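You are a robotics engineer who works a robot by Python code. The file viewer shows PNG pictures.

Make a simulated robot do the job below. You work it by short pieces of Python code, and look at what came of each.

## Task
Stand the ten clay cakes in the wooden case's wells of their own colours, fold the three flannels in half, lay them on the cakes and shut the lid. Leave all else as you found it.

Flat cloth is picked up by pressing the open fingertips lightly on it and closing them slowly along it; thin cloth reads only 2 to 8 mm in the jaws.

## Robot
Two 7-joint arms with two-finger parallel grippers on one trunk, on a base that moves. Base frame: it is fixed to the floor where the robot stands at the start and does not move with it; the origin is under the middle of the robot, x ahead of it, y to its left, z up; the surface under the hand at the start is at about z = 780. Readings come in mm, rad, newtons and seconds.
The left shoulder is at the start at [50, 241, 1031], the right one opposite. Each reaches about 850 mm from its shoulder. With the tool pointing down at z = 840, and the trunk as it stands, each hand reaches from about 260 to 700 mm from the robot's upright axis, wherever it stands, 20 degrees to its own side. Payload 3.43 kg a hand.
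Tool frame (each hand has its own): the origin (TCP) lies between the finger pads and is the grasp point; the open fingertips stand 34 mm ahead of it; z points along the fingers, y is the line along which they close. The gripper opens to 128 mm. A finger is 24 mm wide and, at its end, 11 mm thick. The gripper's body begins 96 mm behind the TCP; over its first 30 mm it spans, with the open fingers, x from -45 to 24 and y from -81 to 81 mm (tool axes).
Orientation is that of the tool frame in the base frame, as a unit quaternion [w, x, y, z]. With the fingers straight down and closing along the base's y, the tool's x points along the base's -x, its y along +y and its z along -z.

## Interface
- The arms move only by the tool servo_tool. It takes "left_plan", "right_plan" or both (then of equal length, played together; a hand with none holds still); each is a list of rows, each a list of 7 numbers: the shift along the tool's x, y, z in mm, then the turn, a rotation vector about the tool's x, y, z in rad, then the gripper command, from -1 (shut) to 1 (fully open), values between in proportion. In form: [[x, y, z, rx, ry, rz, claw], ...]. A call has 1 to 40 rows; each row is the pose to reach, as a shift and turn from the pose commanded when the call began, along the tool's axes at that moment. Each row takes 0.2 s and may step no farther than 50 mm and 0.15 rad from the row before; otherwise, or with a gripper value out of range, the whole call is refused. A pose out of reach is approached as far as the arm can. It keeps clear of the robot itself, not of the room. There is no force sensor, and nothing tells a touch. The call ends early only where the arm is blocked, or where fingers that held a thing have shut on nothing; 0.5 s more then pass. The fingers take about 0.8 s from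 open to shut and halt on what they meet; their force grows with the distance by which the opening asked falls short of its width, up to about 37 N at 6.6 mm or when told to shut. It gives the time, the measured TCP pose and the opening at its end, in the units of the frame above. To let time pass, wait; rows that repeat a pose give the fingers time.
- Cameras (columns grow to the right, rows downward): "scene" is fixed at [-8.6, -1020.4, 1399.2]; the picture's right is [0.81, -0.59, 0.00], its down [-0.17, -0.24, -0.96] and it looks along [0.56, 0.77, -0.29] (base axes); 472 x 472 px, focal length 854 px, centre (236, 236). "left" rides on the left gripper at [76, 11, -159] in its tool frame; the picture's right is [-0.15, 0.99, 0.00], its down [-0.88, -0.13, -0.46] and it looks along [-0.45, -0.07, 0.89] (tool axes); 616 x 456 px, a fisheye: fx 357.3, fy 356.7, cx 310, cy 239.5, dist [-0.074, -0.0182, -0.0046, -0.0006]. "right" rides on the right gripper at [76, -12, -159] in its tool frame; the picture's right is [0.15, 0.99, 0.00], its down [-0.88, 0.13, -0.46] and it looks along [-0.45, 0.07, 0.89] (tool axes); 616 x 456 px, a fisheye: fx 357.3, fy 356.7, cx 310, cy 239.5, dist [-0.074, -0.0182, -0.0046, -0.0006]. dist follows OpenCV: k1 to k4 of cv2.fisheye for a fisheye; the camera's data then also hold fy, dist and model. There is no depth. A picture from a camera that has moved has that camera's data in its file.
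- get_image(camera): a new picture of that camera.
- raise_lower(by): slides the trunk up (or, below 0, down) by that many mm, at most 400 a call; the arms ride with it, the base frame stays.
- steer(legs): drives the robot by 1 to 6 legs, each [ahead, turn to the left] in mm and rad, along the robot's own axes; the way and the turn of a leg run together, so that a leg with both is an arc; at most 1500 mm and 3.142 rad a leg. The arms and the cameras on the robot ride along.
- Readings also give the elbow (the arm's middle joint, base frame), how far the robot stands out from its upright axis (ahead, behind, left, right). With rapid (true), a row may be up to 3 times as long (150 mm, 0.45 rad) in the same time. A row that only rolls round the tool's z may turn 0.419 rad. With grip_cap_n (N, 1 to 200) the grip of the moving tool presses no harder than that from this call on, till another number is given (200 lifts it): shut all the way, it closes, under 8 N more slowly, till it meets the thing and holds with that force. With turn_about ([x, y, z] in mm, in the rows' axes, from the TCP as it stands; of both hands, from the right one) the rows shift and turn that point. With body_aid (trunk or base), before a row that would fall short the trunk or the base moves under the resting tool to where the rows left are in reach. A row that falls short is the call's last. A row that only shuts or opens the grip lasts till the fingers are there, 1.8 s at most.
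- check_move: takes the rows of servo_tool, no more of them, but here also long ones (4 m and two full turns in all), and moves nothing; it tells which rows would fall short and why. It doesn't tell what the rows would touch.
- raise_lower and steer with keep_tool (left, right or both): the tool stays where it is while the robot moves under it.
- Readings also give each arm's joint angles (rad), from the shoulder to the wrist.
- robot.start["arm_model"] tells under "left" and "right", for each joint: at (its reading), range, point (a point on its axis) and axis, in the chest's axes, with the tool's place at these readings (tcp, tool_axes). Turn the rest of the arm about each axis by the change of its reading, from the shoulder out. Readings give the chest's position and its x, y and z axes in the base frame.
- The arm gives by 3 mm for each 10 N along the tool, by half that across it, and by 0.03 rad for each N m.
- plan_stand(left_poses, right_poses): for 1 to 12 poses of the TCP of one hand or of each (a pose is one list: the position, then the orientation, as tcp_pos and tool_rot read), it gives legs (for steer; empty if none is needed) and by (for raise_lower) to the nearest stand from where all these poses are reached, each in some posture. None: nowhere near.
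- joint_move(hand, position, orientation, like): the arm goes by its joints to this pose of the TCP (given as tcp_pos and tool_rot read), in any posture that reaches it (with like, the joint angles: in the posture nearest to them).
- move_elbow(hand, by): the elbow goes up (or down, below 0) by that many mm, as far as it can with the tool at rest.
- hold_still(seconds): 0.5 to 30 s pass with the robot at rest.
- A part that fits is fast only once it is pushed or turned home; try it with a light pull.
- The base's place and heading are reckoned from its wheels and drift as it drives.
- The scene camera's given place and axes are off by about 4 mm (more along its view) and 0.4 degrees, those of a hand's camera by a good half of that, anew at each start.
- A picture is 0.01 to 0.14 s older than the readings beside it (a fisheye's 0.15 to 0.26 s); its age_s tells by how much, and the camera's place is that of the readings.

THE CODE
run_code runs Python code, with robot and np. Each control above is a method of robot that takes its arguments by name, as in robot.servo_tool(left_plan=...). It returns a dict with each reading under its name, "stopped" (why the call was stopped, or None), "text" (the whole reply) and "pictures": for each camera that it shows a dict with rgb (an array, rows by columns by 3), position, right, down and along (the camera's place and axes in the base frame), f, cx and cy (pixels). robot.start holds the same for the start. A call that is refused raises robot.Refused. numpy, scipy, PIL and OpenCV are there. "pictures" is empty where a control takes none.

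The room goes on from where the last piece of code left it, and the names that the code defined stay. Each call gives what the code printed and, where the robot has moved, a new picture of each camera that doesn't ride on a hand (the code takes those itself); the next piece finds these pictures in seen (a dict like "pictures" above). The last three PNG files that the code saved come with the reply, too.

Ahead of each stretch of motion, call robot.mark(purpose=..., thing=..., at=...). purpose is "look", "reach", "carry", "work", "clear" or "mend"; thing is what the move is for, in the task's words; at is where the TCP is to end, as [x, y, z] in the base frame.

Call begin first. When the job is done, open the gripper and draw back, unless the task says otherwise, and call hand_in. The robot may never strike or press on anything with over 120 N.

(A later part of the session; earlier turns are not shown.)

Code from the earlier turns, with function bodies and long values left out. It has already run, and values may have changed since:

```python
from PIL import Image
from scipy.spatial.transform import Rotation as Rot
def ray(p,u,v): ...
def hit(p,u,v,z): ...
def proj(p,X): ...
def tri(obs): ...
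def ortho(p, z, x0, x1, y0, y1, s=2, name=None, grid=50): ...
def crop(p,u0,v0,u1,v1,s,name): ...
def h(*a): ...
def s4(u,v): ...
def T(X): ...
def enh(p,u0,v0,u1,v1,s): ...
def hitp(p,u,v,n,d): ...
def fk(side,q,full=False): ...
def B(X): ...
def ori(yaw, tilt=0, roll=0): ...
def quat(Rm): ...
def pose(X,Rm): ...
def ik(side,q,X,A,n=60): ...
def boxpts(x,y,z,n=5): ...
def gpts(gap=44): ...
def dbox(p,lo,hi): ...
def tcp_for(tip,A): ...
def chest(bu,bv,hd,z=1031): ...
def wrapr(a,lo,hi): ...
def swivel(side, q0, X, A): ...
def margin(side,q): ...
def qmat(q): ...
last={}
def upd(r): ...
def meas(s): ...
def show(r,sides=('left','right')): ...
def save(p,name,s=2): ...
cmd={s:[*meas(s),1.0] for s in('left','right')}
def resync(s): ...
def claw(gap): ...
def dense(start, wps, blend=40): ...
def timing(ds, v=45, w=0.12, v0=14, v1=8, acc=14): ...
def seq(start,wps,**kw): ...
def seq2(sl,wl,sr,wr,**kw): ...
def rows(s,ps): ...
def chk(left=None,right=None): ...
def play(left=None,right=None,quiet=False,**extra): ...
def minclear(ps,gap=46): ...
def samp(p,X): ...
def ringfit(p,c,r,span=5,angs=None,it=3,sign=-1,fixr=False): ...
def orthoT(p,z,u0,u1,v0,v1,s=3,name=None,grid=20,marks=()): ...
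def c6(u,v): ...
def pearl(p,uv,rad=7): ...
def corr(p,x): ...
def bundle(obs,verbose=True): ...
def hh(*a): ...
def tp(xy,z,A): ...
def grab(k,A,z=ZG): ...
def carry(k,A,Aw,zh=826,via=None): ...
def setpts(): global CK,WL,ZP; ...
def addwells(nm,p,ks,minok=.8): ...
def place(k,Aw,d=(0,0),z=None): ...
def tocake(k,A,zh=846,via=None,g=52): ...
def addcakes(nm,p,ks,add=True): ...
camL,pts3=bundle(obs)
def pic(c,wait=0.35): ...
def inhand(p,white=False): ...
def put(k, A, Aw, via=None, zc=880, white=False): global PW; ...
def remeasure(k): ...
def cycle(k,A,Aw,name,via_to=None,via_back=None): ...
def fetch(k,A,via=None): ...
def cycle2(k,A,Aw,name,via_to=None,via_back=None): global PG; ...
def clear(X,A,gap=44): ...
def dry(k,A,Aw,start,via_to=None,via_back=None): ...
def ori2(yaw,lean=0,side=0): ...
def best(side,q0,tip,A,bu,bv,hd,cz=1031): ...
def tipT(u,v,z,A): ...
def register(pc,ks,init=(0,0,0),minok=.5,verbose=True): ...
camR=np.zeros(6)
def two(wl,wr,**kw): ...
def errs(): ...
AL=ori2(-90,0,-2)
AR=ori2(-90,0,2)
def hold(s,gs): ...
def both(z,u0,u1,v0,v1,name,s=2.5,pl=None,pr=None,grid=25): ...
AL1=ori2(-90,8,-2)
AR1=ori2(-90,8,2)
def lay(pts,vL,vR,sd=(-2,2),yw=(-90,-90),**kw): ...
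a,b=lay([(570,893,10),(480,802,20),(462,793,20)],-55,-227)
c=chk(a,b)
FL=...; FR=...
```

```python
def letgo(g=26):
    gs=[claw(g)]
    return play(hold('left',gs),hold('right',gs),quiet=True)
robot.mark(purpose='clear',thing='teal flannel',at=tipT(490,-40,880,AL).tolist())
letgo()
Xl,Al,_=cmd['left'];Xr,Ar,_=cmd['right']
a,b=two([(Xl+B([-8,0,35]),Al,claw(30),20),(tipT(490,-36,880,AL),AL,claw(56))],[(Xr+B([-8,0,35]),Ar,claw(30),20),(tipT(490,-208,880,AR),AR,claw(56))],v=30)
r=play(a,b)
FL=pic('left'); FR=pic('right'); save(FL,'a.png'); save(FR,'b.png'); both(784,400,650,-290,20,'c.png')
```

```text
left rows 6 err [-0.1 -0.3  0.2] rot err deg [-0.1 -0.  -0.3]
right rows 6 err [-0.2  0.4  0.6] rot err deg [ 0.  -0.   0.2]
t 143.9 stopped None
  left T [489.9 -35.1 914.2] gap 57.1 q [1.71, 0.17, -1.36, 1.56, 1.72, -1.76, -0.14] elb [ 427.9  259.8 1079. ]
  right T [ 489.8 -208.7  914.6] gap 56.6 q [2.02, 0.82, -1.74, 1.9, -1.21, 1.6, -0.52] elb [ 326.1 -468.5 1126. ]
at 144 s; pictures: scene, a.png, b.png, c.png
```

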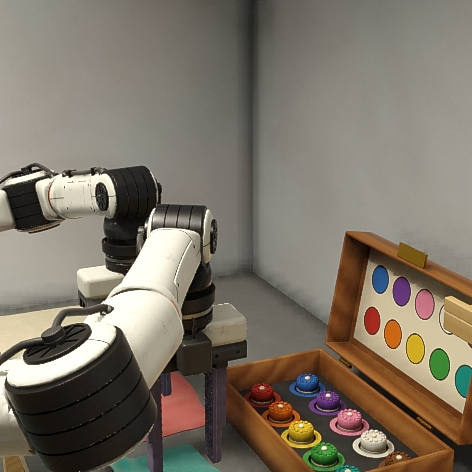

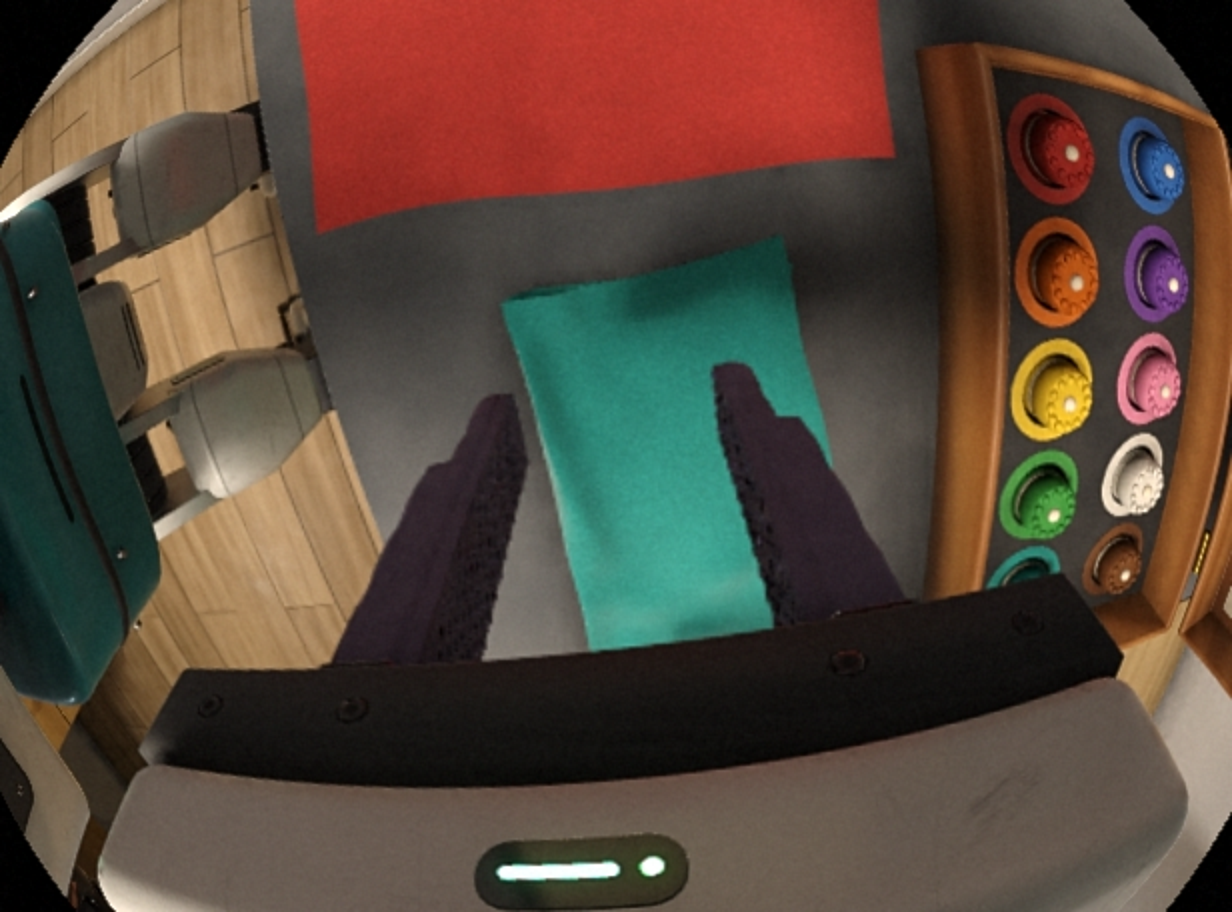

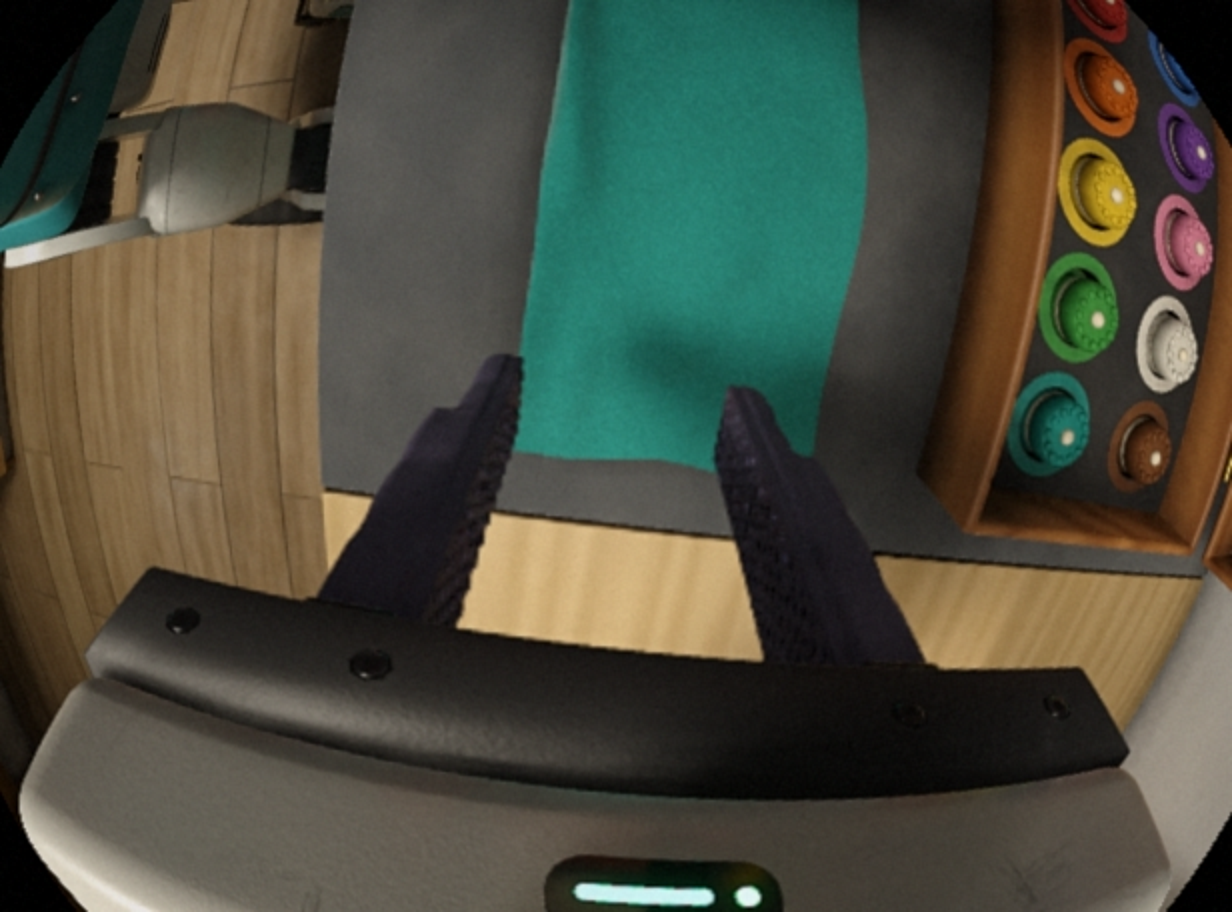

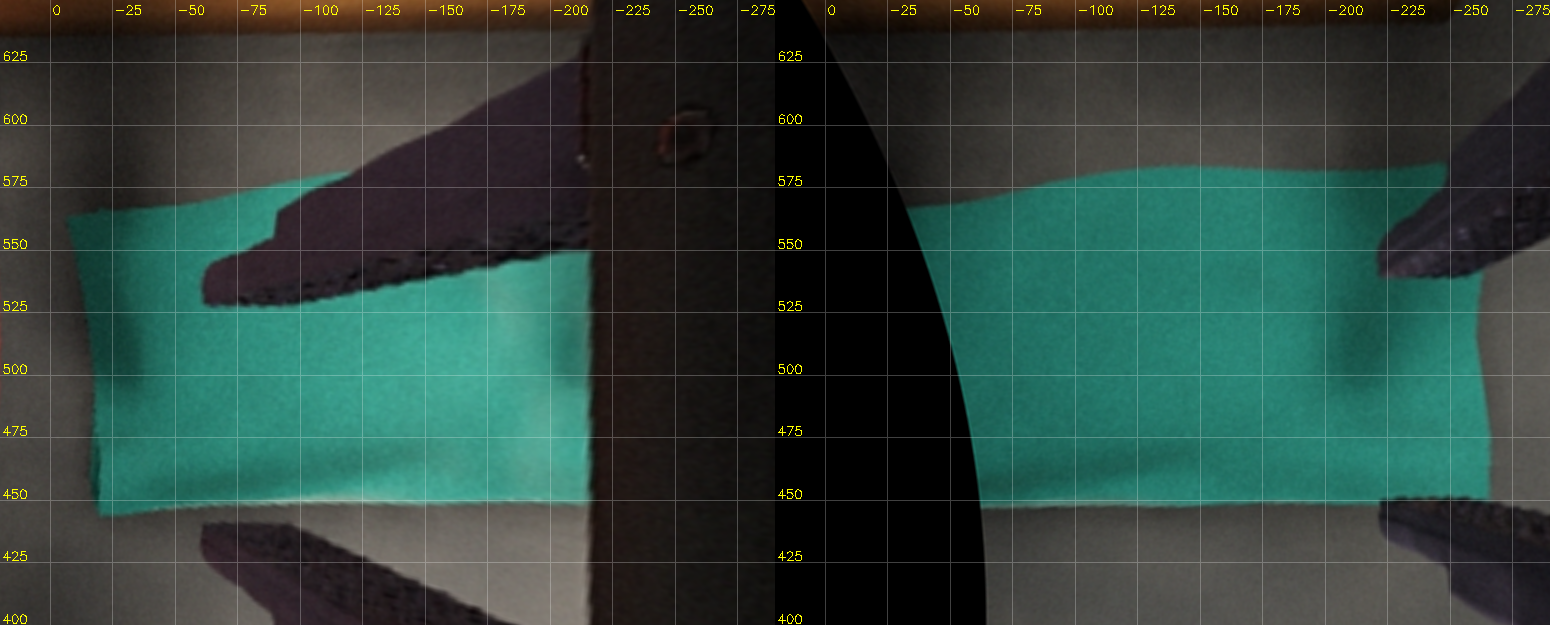

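```python
def press(pL,pR,AL,AR,name,g=56,z=779.7,via=None,zs=(792,786,782)):
    G=claw(g); wl=[];wr=[]
    if via: wl,wr=via
    wl=wl+[(tipT(*pL,850,AL),AL,G,45),(tipT(*pL,800,AL),AL,G)]; wr=wr+[(tipT(*pR,850,AR),AR,G,45),(tipT(*pR,800,AR),AR,G)]
    a,b=two(wl,wr,v=40,v1=14)
    for zz in(*zs,z):
        zl,zr=(zz,zz) if np.isscalar(zz) else zz
        a.append((tipT(*pL,zl,AL),AL,G)); b.append((tipT(*pR,zr,AR),AR,G))
    print('clear',minclear(a,None))
    c=chk(a,b)
    if 'every row' not in c['text']: return None
    robot.mark(purpose='reach',thing=name,at=a[-1][0].tolist())
    return play(a,b)
r=press((501,234),(501,64),AL,AR,'red flannel')
FL=pic('left'); FR=pic('right'); save(FL,'a.png'); save(FR,'b.png'); both(781,350,650,0,310,'c.png')
```

```text
clear {'left': 260, 'back': 356, 'lid': 274, 'case': 109}
every row is in reach
left rows 15 err [-0.  -0.1  1.9] rot err deg [-0.1 -0.1 -0.2]
right rows 15 err [-0.6  0.7  2.1] rot err deg [ 0.  -0.   0.2]
t 147.7 stopped None
  left T [501.  235.1 815.6] gap 55.7 q [1.47, 0.98, -1.37, 1.94, 1.57, -1.67, -0.62] elb [ 310.9  473.5 1014. ]
  right T [500.4  63.5 815.8] gap 52.8 q [1.82, -0.01, -1.8, 1.42, -1.28, 1.35, -0.2] elb [ 424.2 -231.7 1101. ]
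at 148 s; pictures: scene, a.png, b.png, c.png
```

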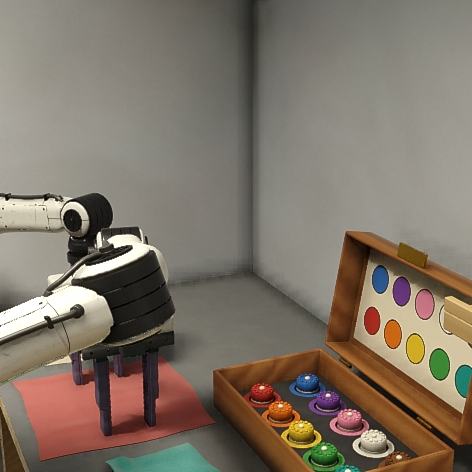

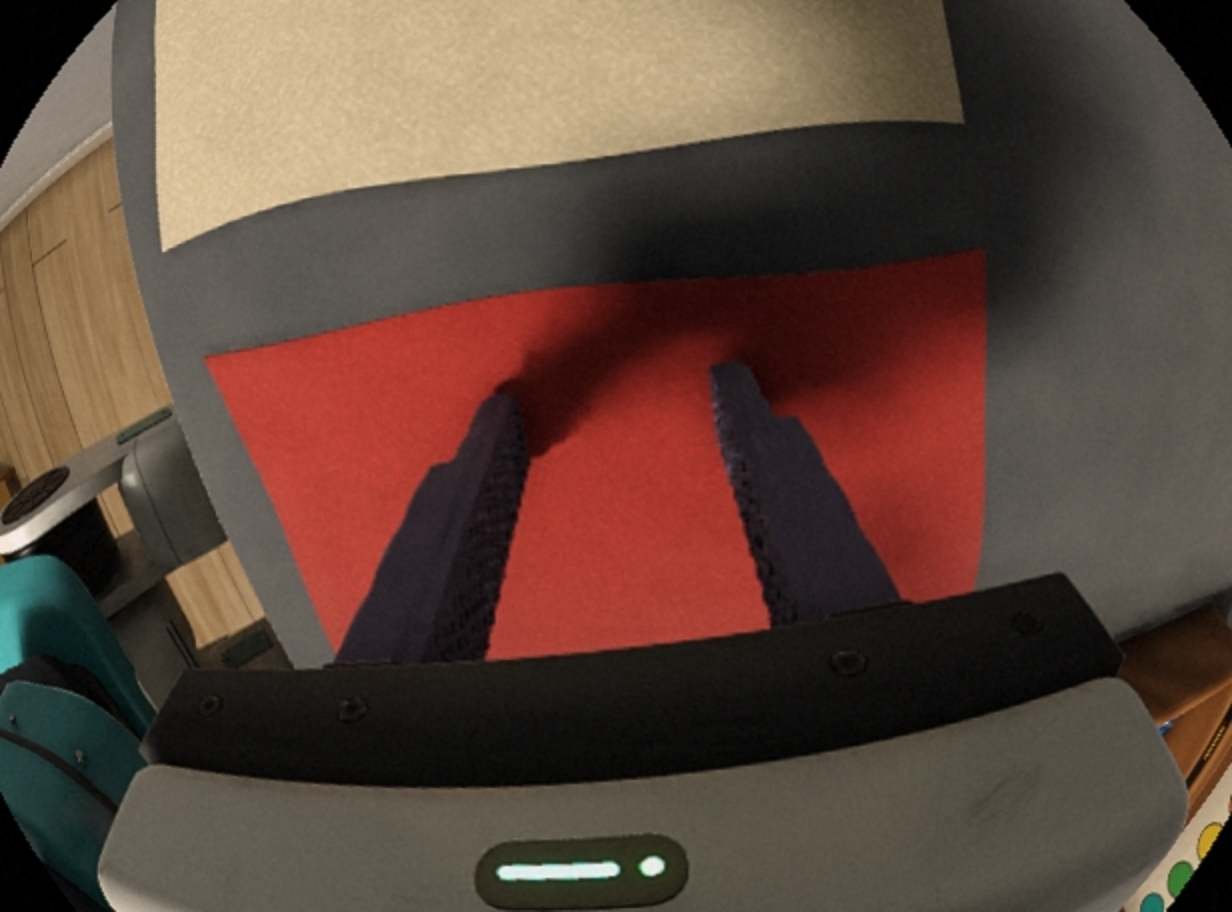

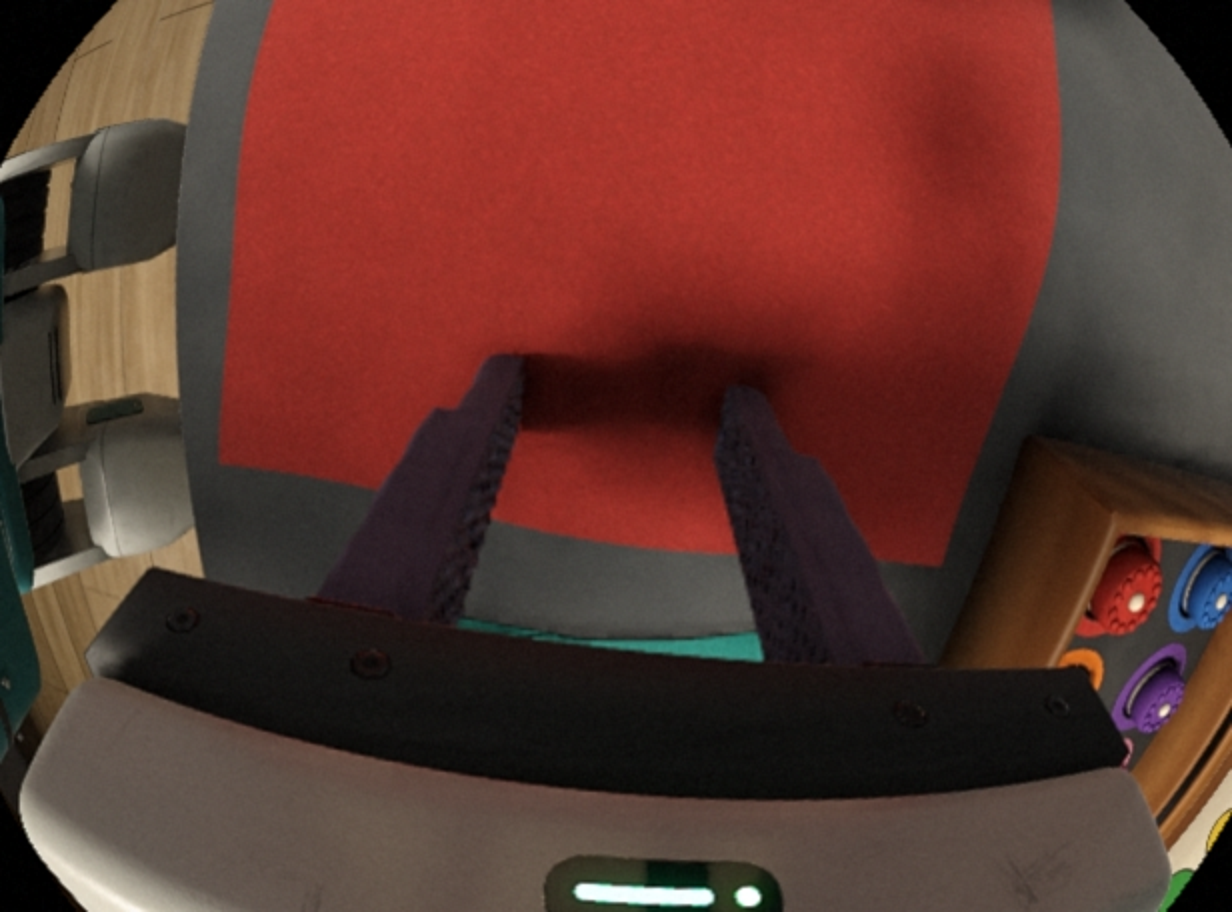

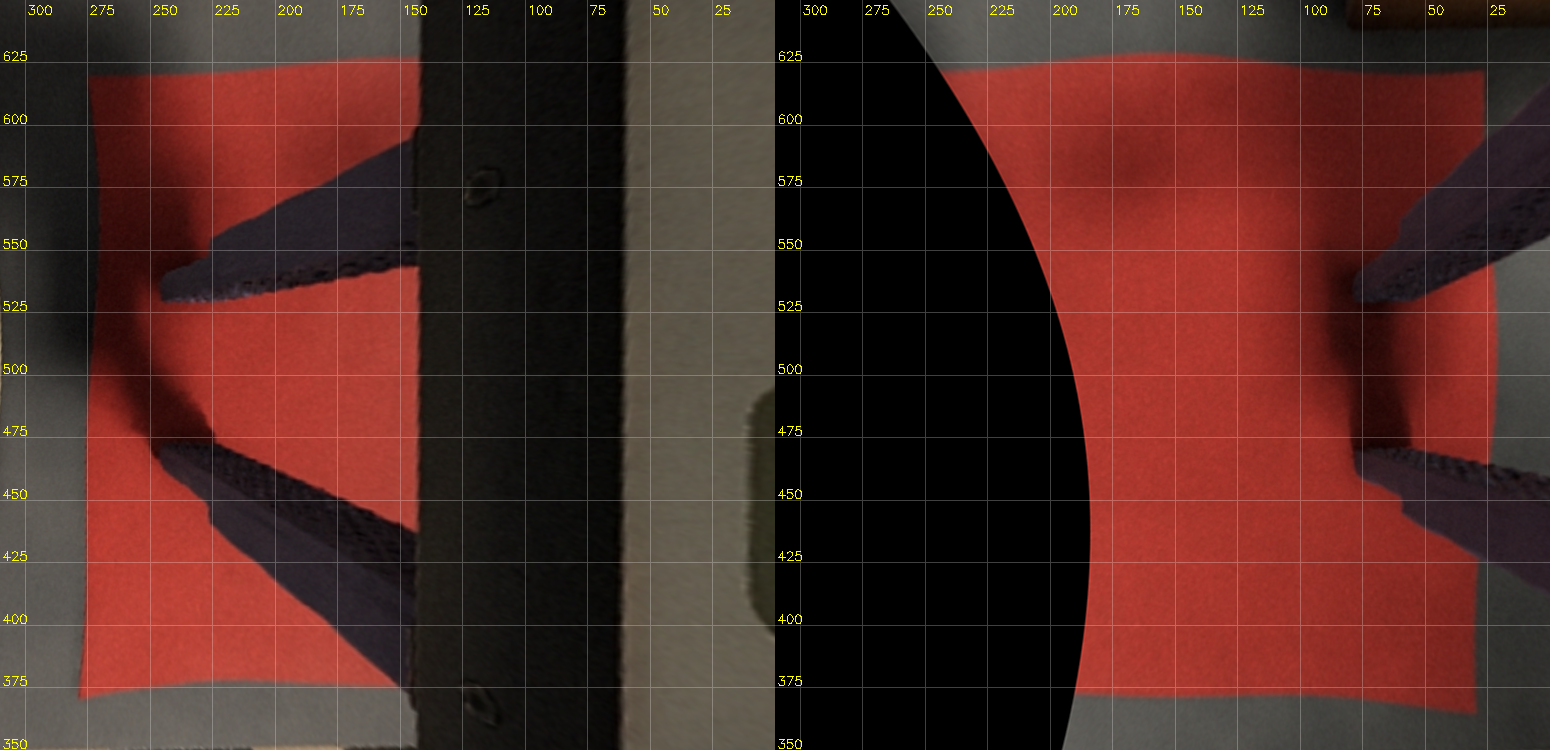

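```python
robot.mark(purpose='work',thing='red flannel',at=cmd['left'][0].tolist())
gs=[claw(g) for g in(49,42,35,28,21,14,7,0)]
r=play(hold('left',gs),hold('right',gs))
FL=pic('left'); FR=pic('right'); save(FL,'a.png'); save(FR,'b.png'); both(781,350,650,0,310,'c.png')
```

```text
left rows 8 err [ 0.1 -0.4  1.9] rot err deg [0.1 0.  0.2]
right rows 8 err [-0.6  0.2  2.1] rot err deg [ 0.  -0.2  0.2]
t 152.5 stopped None
  left T [501.1 234.8 815.6] gap 2.6 q [1.46, 0.98, -1.37, 1.93, 1.58, -1.67, -0.62] elb [ 311.9  473.7 1014. ]
  right T [500.4  63.  815.8] gap 1.9 q [1.82, -0.01, -1.8, 1.42, -1.28, 1.35, -0.2] elb [ 424.2 -231.7 1101. ]
at 153 s; pictures: scene, a.png, b.png, c.png
```

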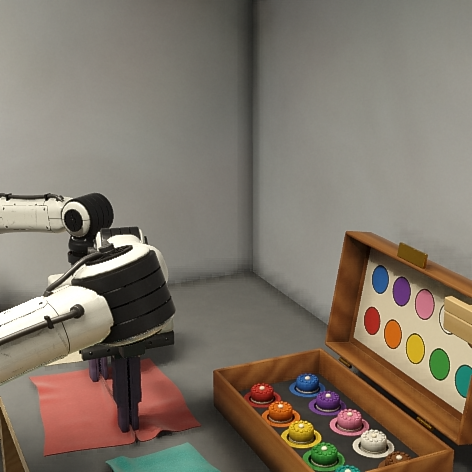

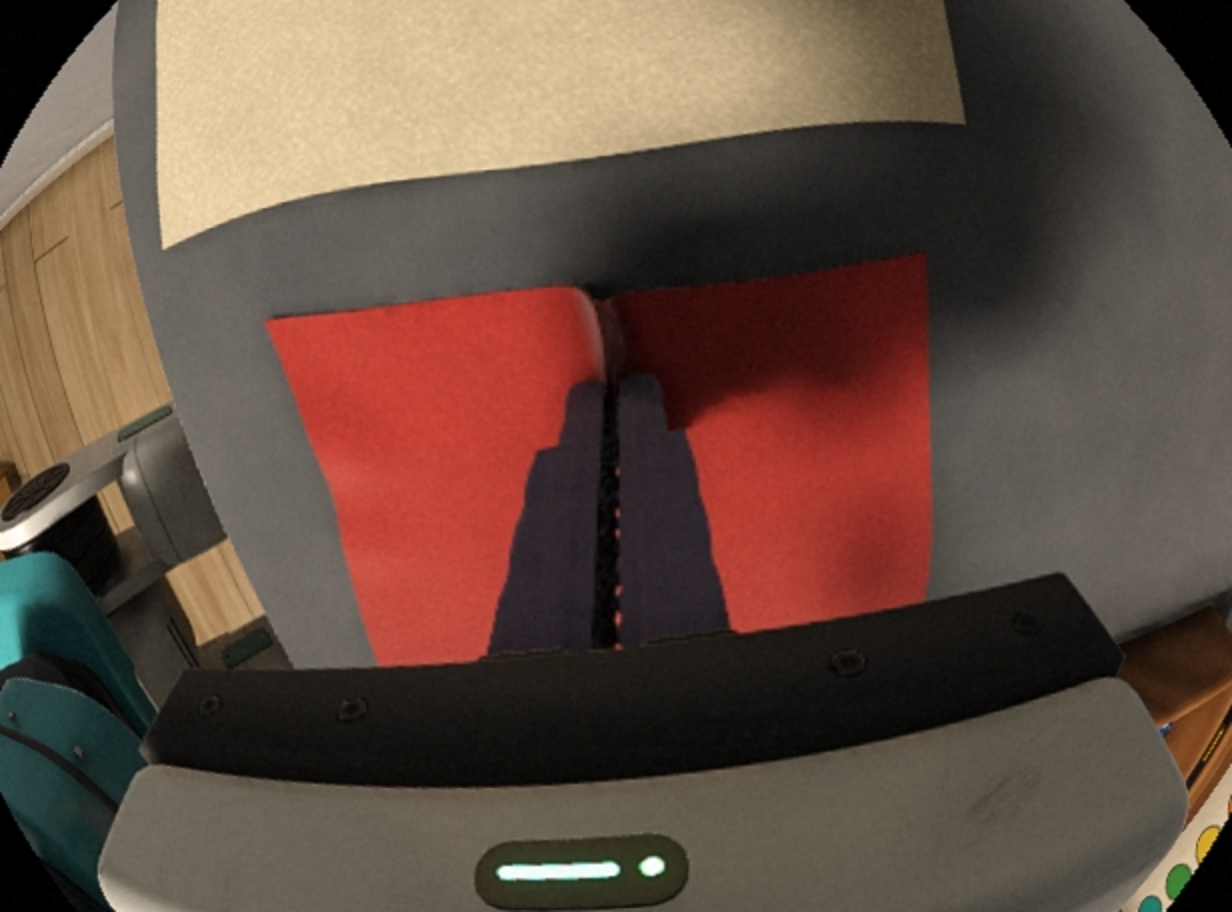

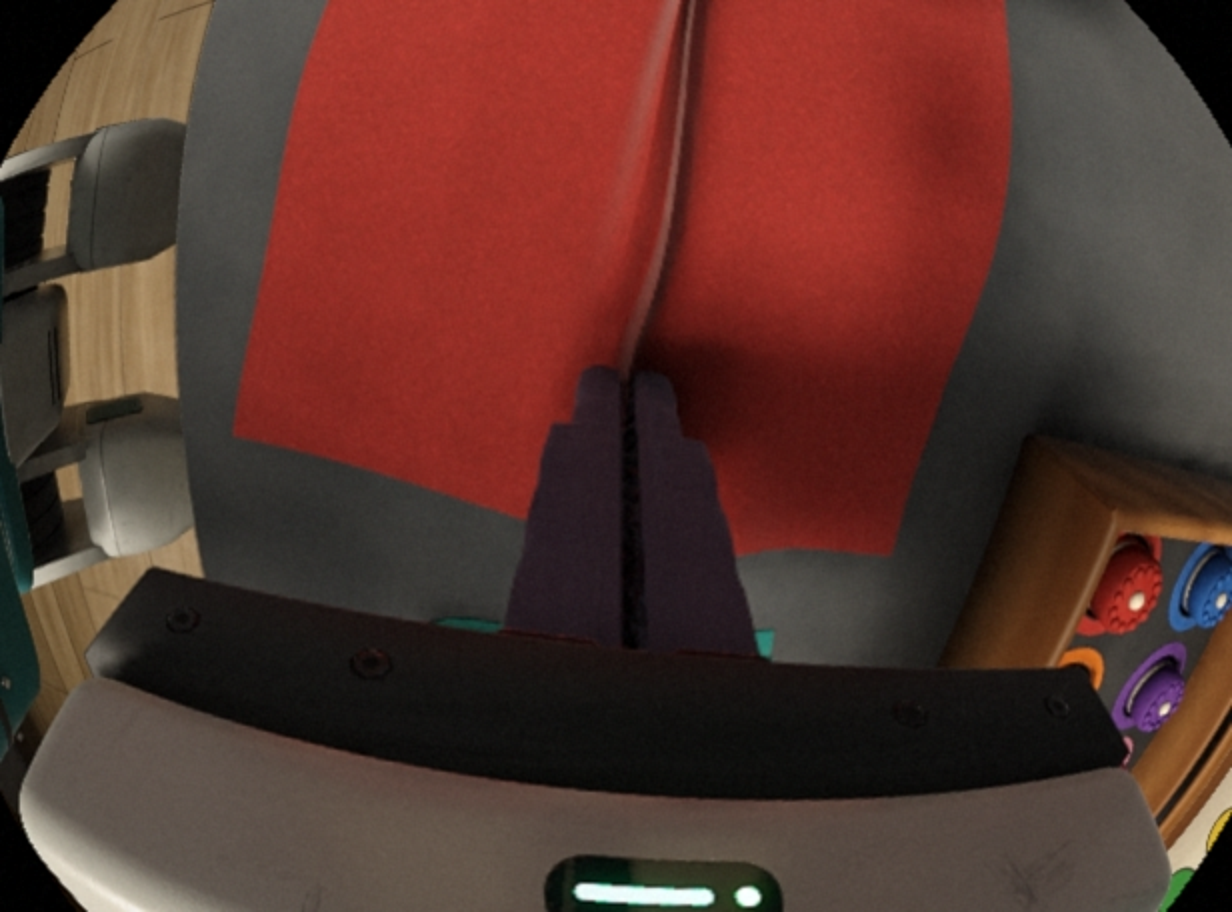

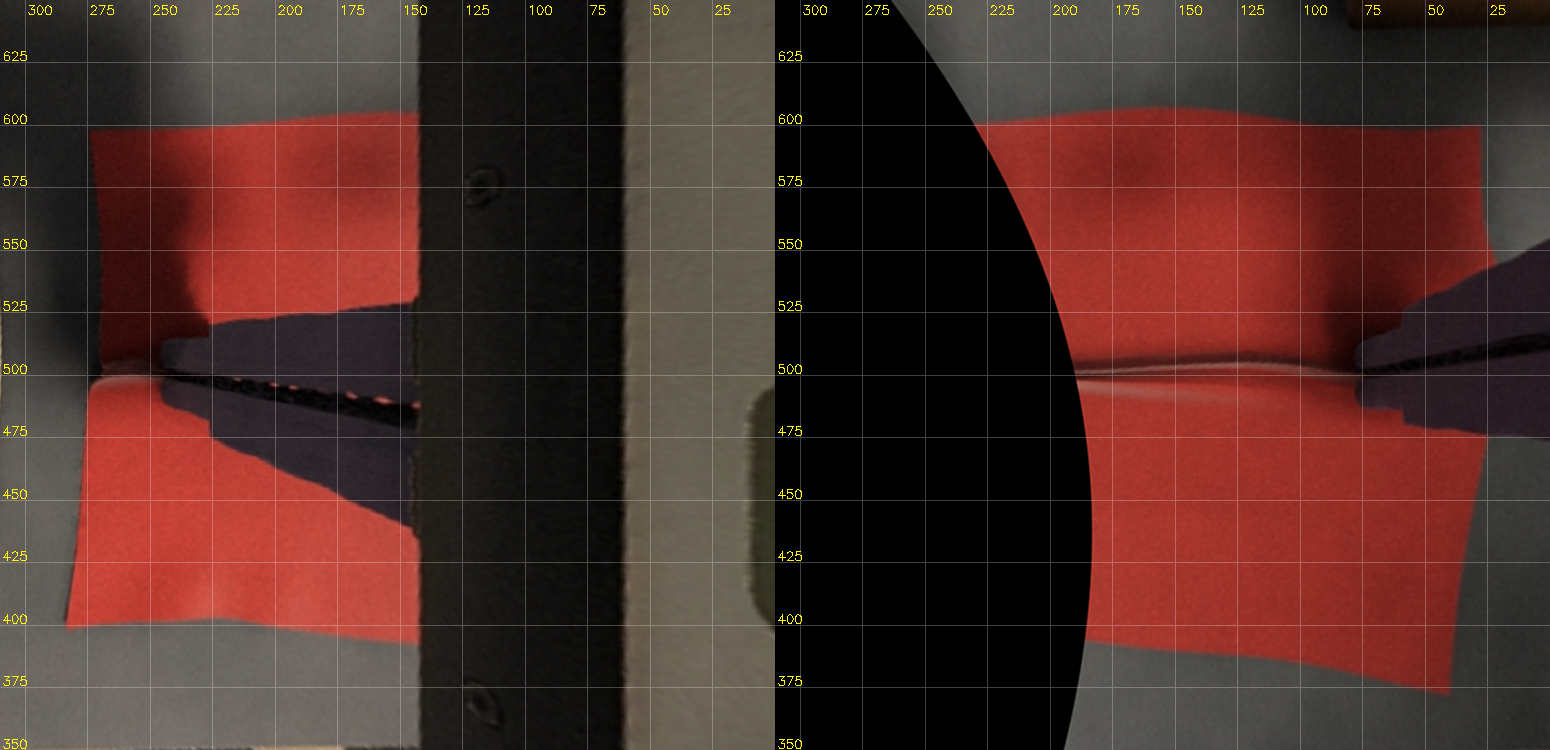

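```python
def liftlay(vL,vR,u0,uh,ue,zt=918,sd=(-2,2),ln=(8,10,14),dv=0):
    wl=[];wr=[]
    for (u,z,l,bl,f) in[(u0+4,860,0,50,0),(uh,zt,ln[0],0,1)]:
        A1=ori2(-90,l,sd[0]);A2=ori2(-90,l,sd[1])
        wl.append((tipT(u,vL+f*(1+dv),z,A1),A1,-1.,bl)); wr.append((tipT(u,vR+f*(-1+dv),z,A2),A2,-1.,bl))
    a,b=two(wl,wr,v=24,v0=8,v1=4,acc=6)
    sv=[list(cmd['left']),list(cmd['right'])]; cmd['left']=list(a[-1]); cmd['right']=list(b[-1])
    a2,b2=lay([(uh-20,zt-22,ln[1]),(ue+18,802,ln[2]),(ue,792,ln[2])],vL+1+dv,vR-1+dv,sd=sd)
    cmd['left'],cmd['right']=sv
    return a+[a[-1]]+a2,b+[b[-1]]+b2
a,b=liftlay(234,64,501,606,476)
c=chk(a,b); print(minclear(a,10),minclear(b,10))
if 'every row' in c['text']:
    robot.mark(purpose='work',thing='red flannel',at=a[-1][0].tolist())
    r=play(a,b)
    FL=pic('left'); FR=pic('right'); save(FL,'a.png'); save(FR,'b.png'); both(783,400,650,0,310,'c.png')
```

```text
every row is in reach
{'left': 259, 'back': 270, 'lid': 224, 'case': 148} {'left': 444, 'back': 270, 'lid': 195, 'case': 70}
left rows 26 err [ 0.2 -0.1 -0.1] rot err deg [ 0.   0.3 -0. ]
right rows 26 err [-0.3  1.   0.8] rot err deg [ 0.3 -0.   0.1]
t 158.2 stopped None
  left T [468.  236.1 824.9] gap 2.6 q [1.45, 1.16, -1.34, 2.28, 1.41, -1.55, -0.46] elb [ 264.1  504.1 1018. ]
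  right T [467.5  62.8 825.8] gap 1.9 q [1.96, -0.0, -1.84, 1.75, -1.48, 1.24, 0.15] elb [ 411.5 -234.5 1142. ]
at 158 s; pictures: scene, a.png, b.png, c.png
```

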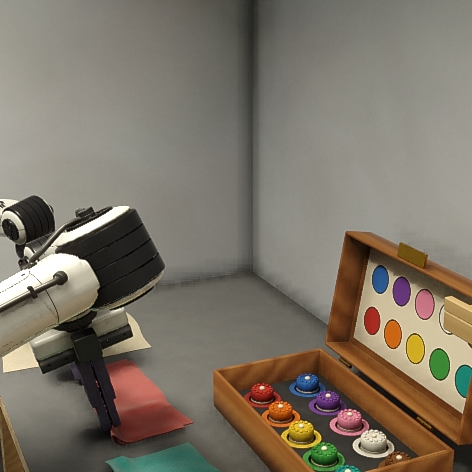

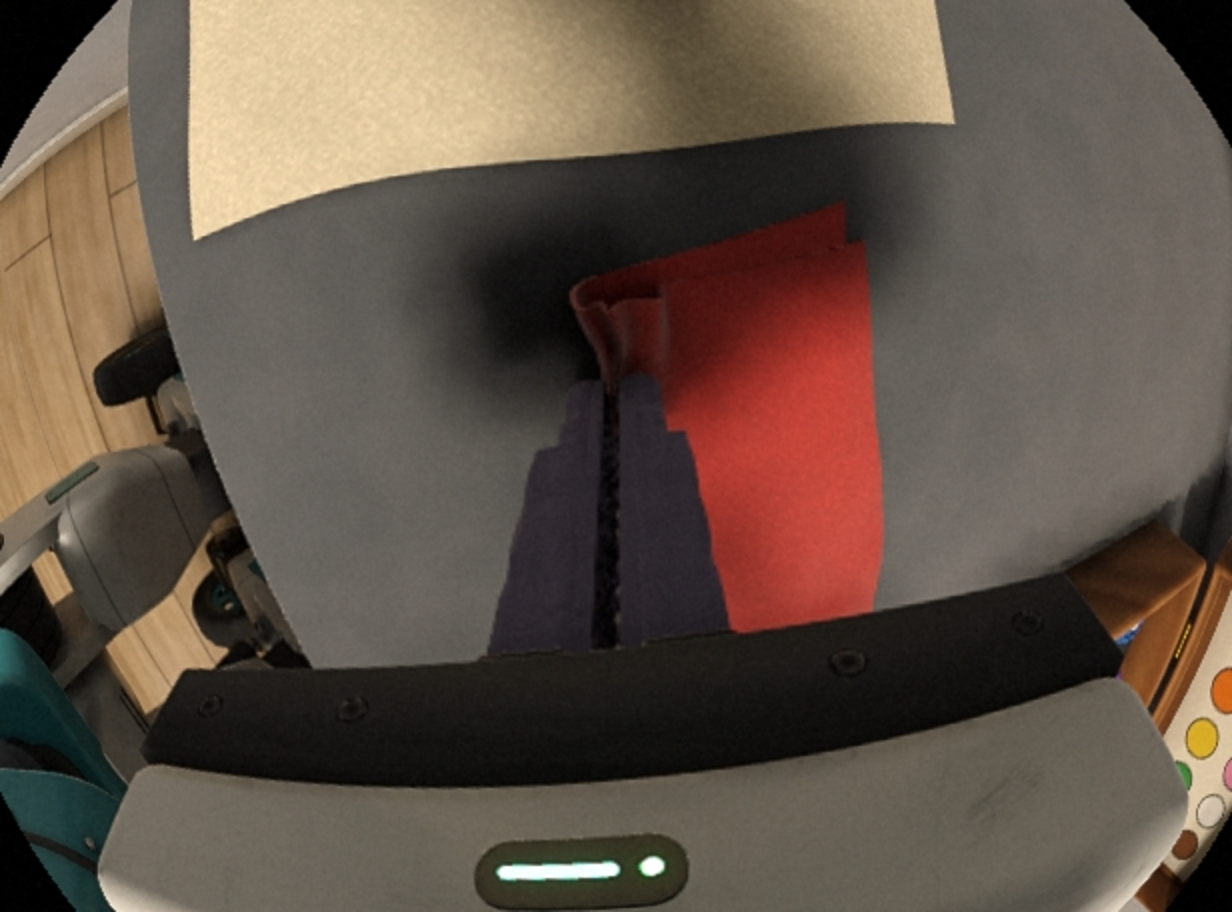

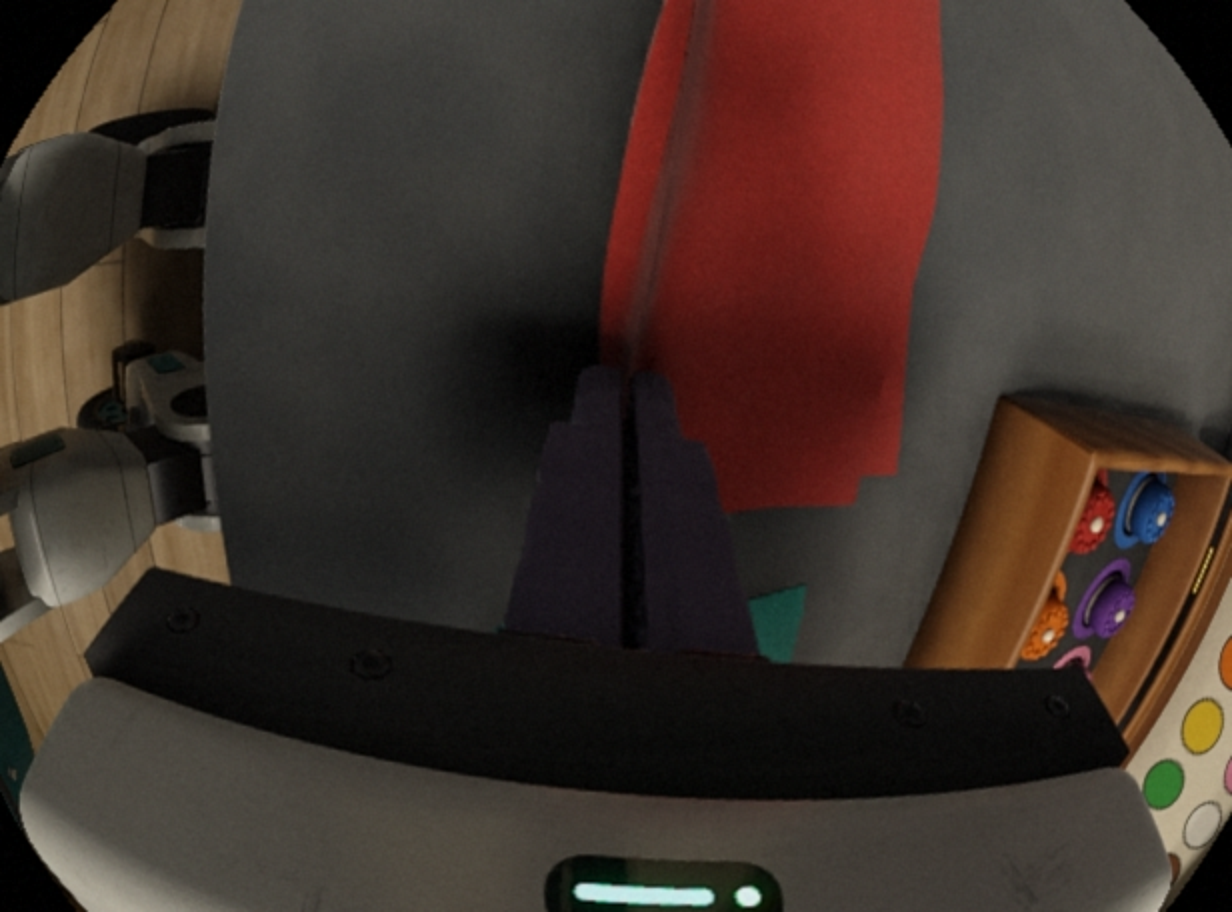

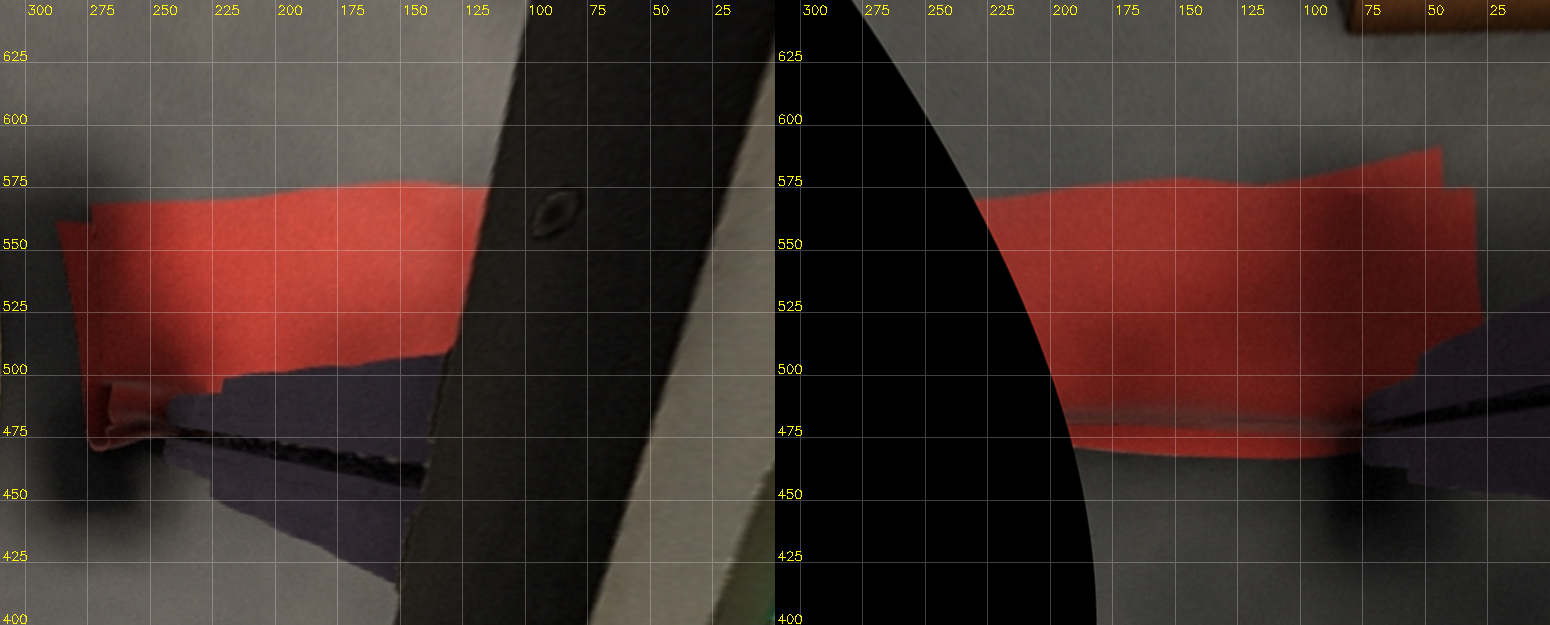

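```python
WALL=597
qL=last['left_joint angles']; qR=last['right_joint angles']
for hd in (30,):
  for u,z,ln in [(497,783,0),(585,915,16),(462,795,14)]:
    A1=ori2(-90,ln,12);A2=ori2(-90,ln,16)
    print(hd,u,z,'L',best('left',qL,[u,515,z],A1,72,-14,hd),clear(tipT(u,515,z,A1),A1,56)['left'],' R',best('right',qR,[u,358,z],A2,72,-14,hd))
cb0=np.array(last['chest position']); cb0[2]=0
Rt=Rot.from_euler('z',-np.radians(30)).as_matrix()
ALb,ARb=ori2(-90,0,12),ori2(-90,0,16)
preL=(Rt@(tipT(490,488,875,ALb)-cb0)+cb0,Rt@ALb); preR=(Rt@(tipT(490,331,875,ARb)-cb0)+cb0,Rt@ARb)
print(T(preL[0]),T(preR[0]))
Xl,Al,_=cmd['left'];Xr,Ar,_=cmd['right']; cmd['left'][2]=cmd['right'][2]=claw(26)
a,b=two([(Xl+B([-6,0,45]),Al,claw(30),30),(*preL,claw(56))],[(Xr+B([-6,0,45]),Ar,claw(30),30),(*preR,claw(56))],v=40)
print(minclear(a,None),minclear(b,None)); chk(a,b)
```

```text
30 497 783 L 0.55 [1.8, 0.4, -1.9, 1.0, 1.7, -1.5, -1.5] elb [ 198.  450. 1079.] 21  R 0.37 [1.6, -0.0, -1.5, 1.1, -1.6, 1.3, 0.0] elb [ 488.  -17. 1032.]
30 585 915 L 0.63 [1.9, 0.2, -1.9, 0.7, 1.8, -1.4, -1.6] elb [ 218.  412. 1130.] 21  R 0.31 [1.9, -0.1, -1.6, 0.9, -1.6, 1.4, -0.1] elb [ 468.  -10. 1116.]
30 462 795 L 0.72 [1.8, 0.7, -1.8, 1.5, 1.5, -1.3, -1.3] elb [ 103.  507. 1081.] 21  R 0.32 [1.6, -0.1, -1.6, 1.3, -1.9, 1.4, 0.3] elb [ 480.   -6. 1040.]
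[681.4 206.  908.3] [601.8  68.  907.7]
{'left': 254, 'back': 185, 'lid': 130, 'case': 105} {'left': 440, 'back': 268, 'lid': 185, 'case': 35}
every row is in reach
at 158 s; pictures: scene
```

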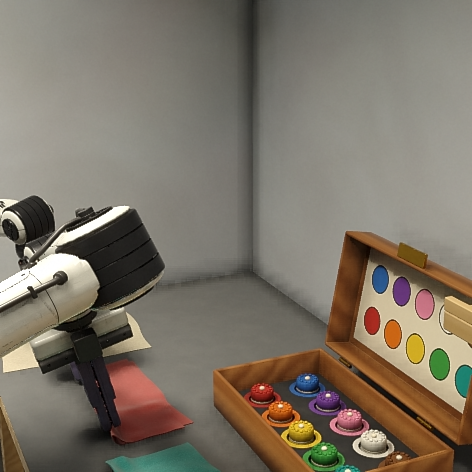

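```python
robot.mark(purpose='clear',thing='red flannel',at=preL[0].tolist())
letgo()
r=play(a,b)
RL=pic('left'); RR=pic('right')
both(784,400,650,0,310,'c.png',pl=RL,pr=RR)
robot.mark(purpose='reach',thing='beige flannel',at=tipT(490,488,875,ALb).tolist())
r=upd(robot.steer(legs=[[0,0.53]])); show(r); print(r['robot x, y, heading'],T(r['chest position']))
resync('left'); resync('right')
FL=pic('left'); FR=pic('right'); save(FL,'a.png'); both(781,340,650,290,620,'b.png')
```

```text
left rows 10 err [0.3 0.1 0.4] rot err deg [0.1 0.1 0.1]
right rows 10 err [-0.6  0.7  0.9] rot err deg [-0.  -0.1  0.3]
t 161.5 stopped None
  left T [681.7 206.1 908.7] gap 56.6 q [1.72, 0.39, -1.46, 1.04, 1.39, -1.81, -1.48] elb [ 414.   327.4 1076. ]
  right T [601.2  68.7 908.6] gap 55.0 q [1.89, 0.04, -1.7, 1.17, -1.25, 1.31, 0.06] elb [ 418.4 -247.3 1123. ]
t 163.4 stopped None
  left T [489.  481.1 908.6] gap 56.6 q [1.72, 0.39, -1.46, 1.04, 1.39, -1.81, -1.48] elb [ 195.6  453.1 1075. ]
  right T [489.4 322.2 908.6] gap 55.0 q [1.89, 0.04, -1.7, 1.17, -1.25, 1.31, 0.06] elb [ 488.9  -43.2 1124. ]
[69.2, -31.8, 0.306] [  72.8  -14.  1029.6]
at 163 s; pictures: scene, c.png, a.png, b.png
```

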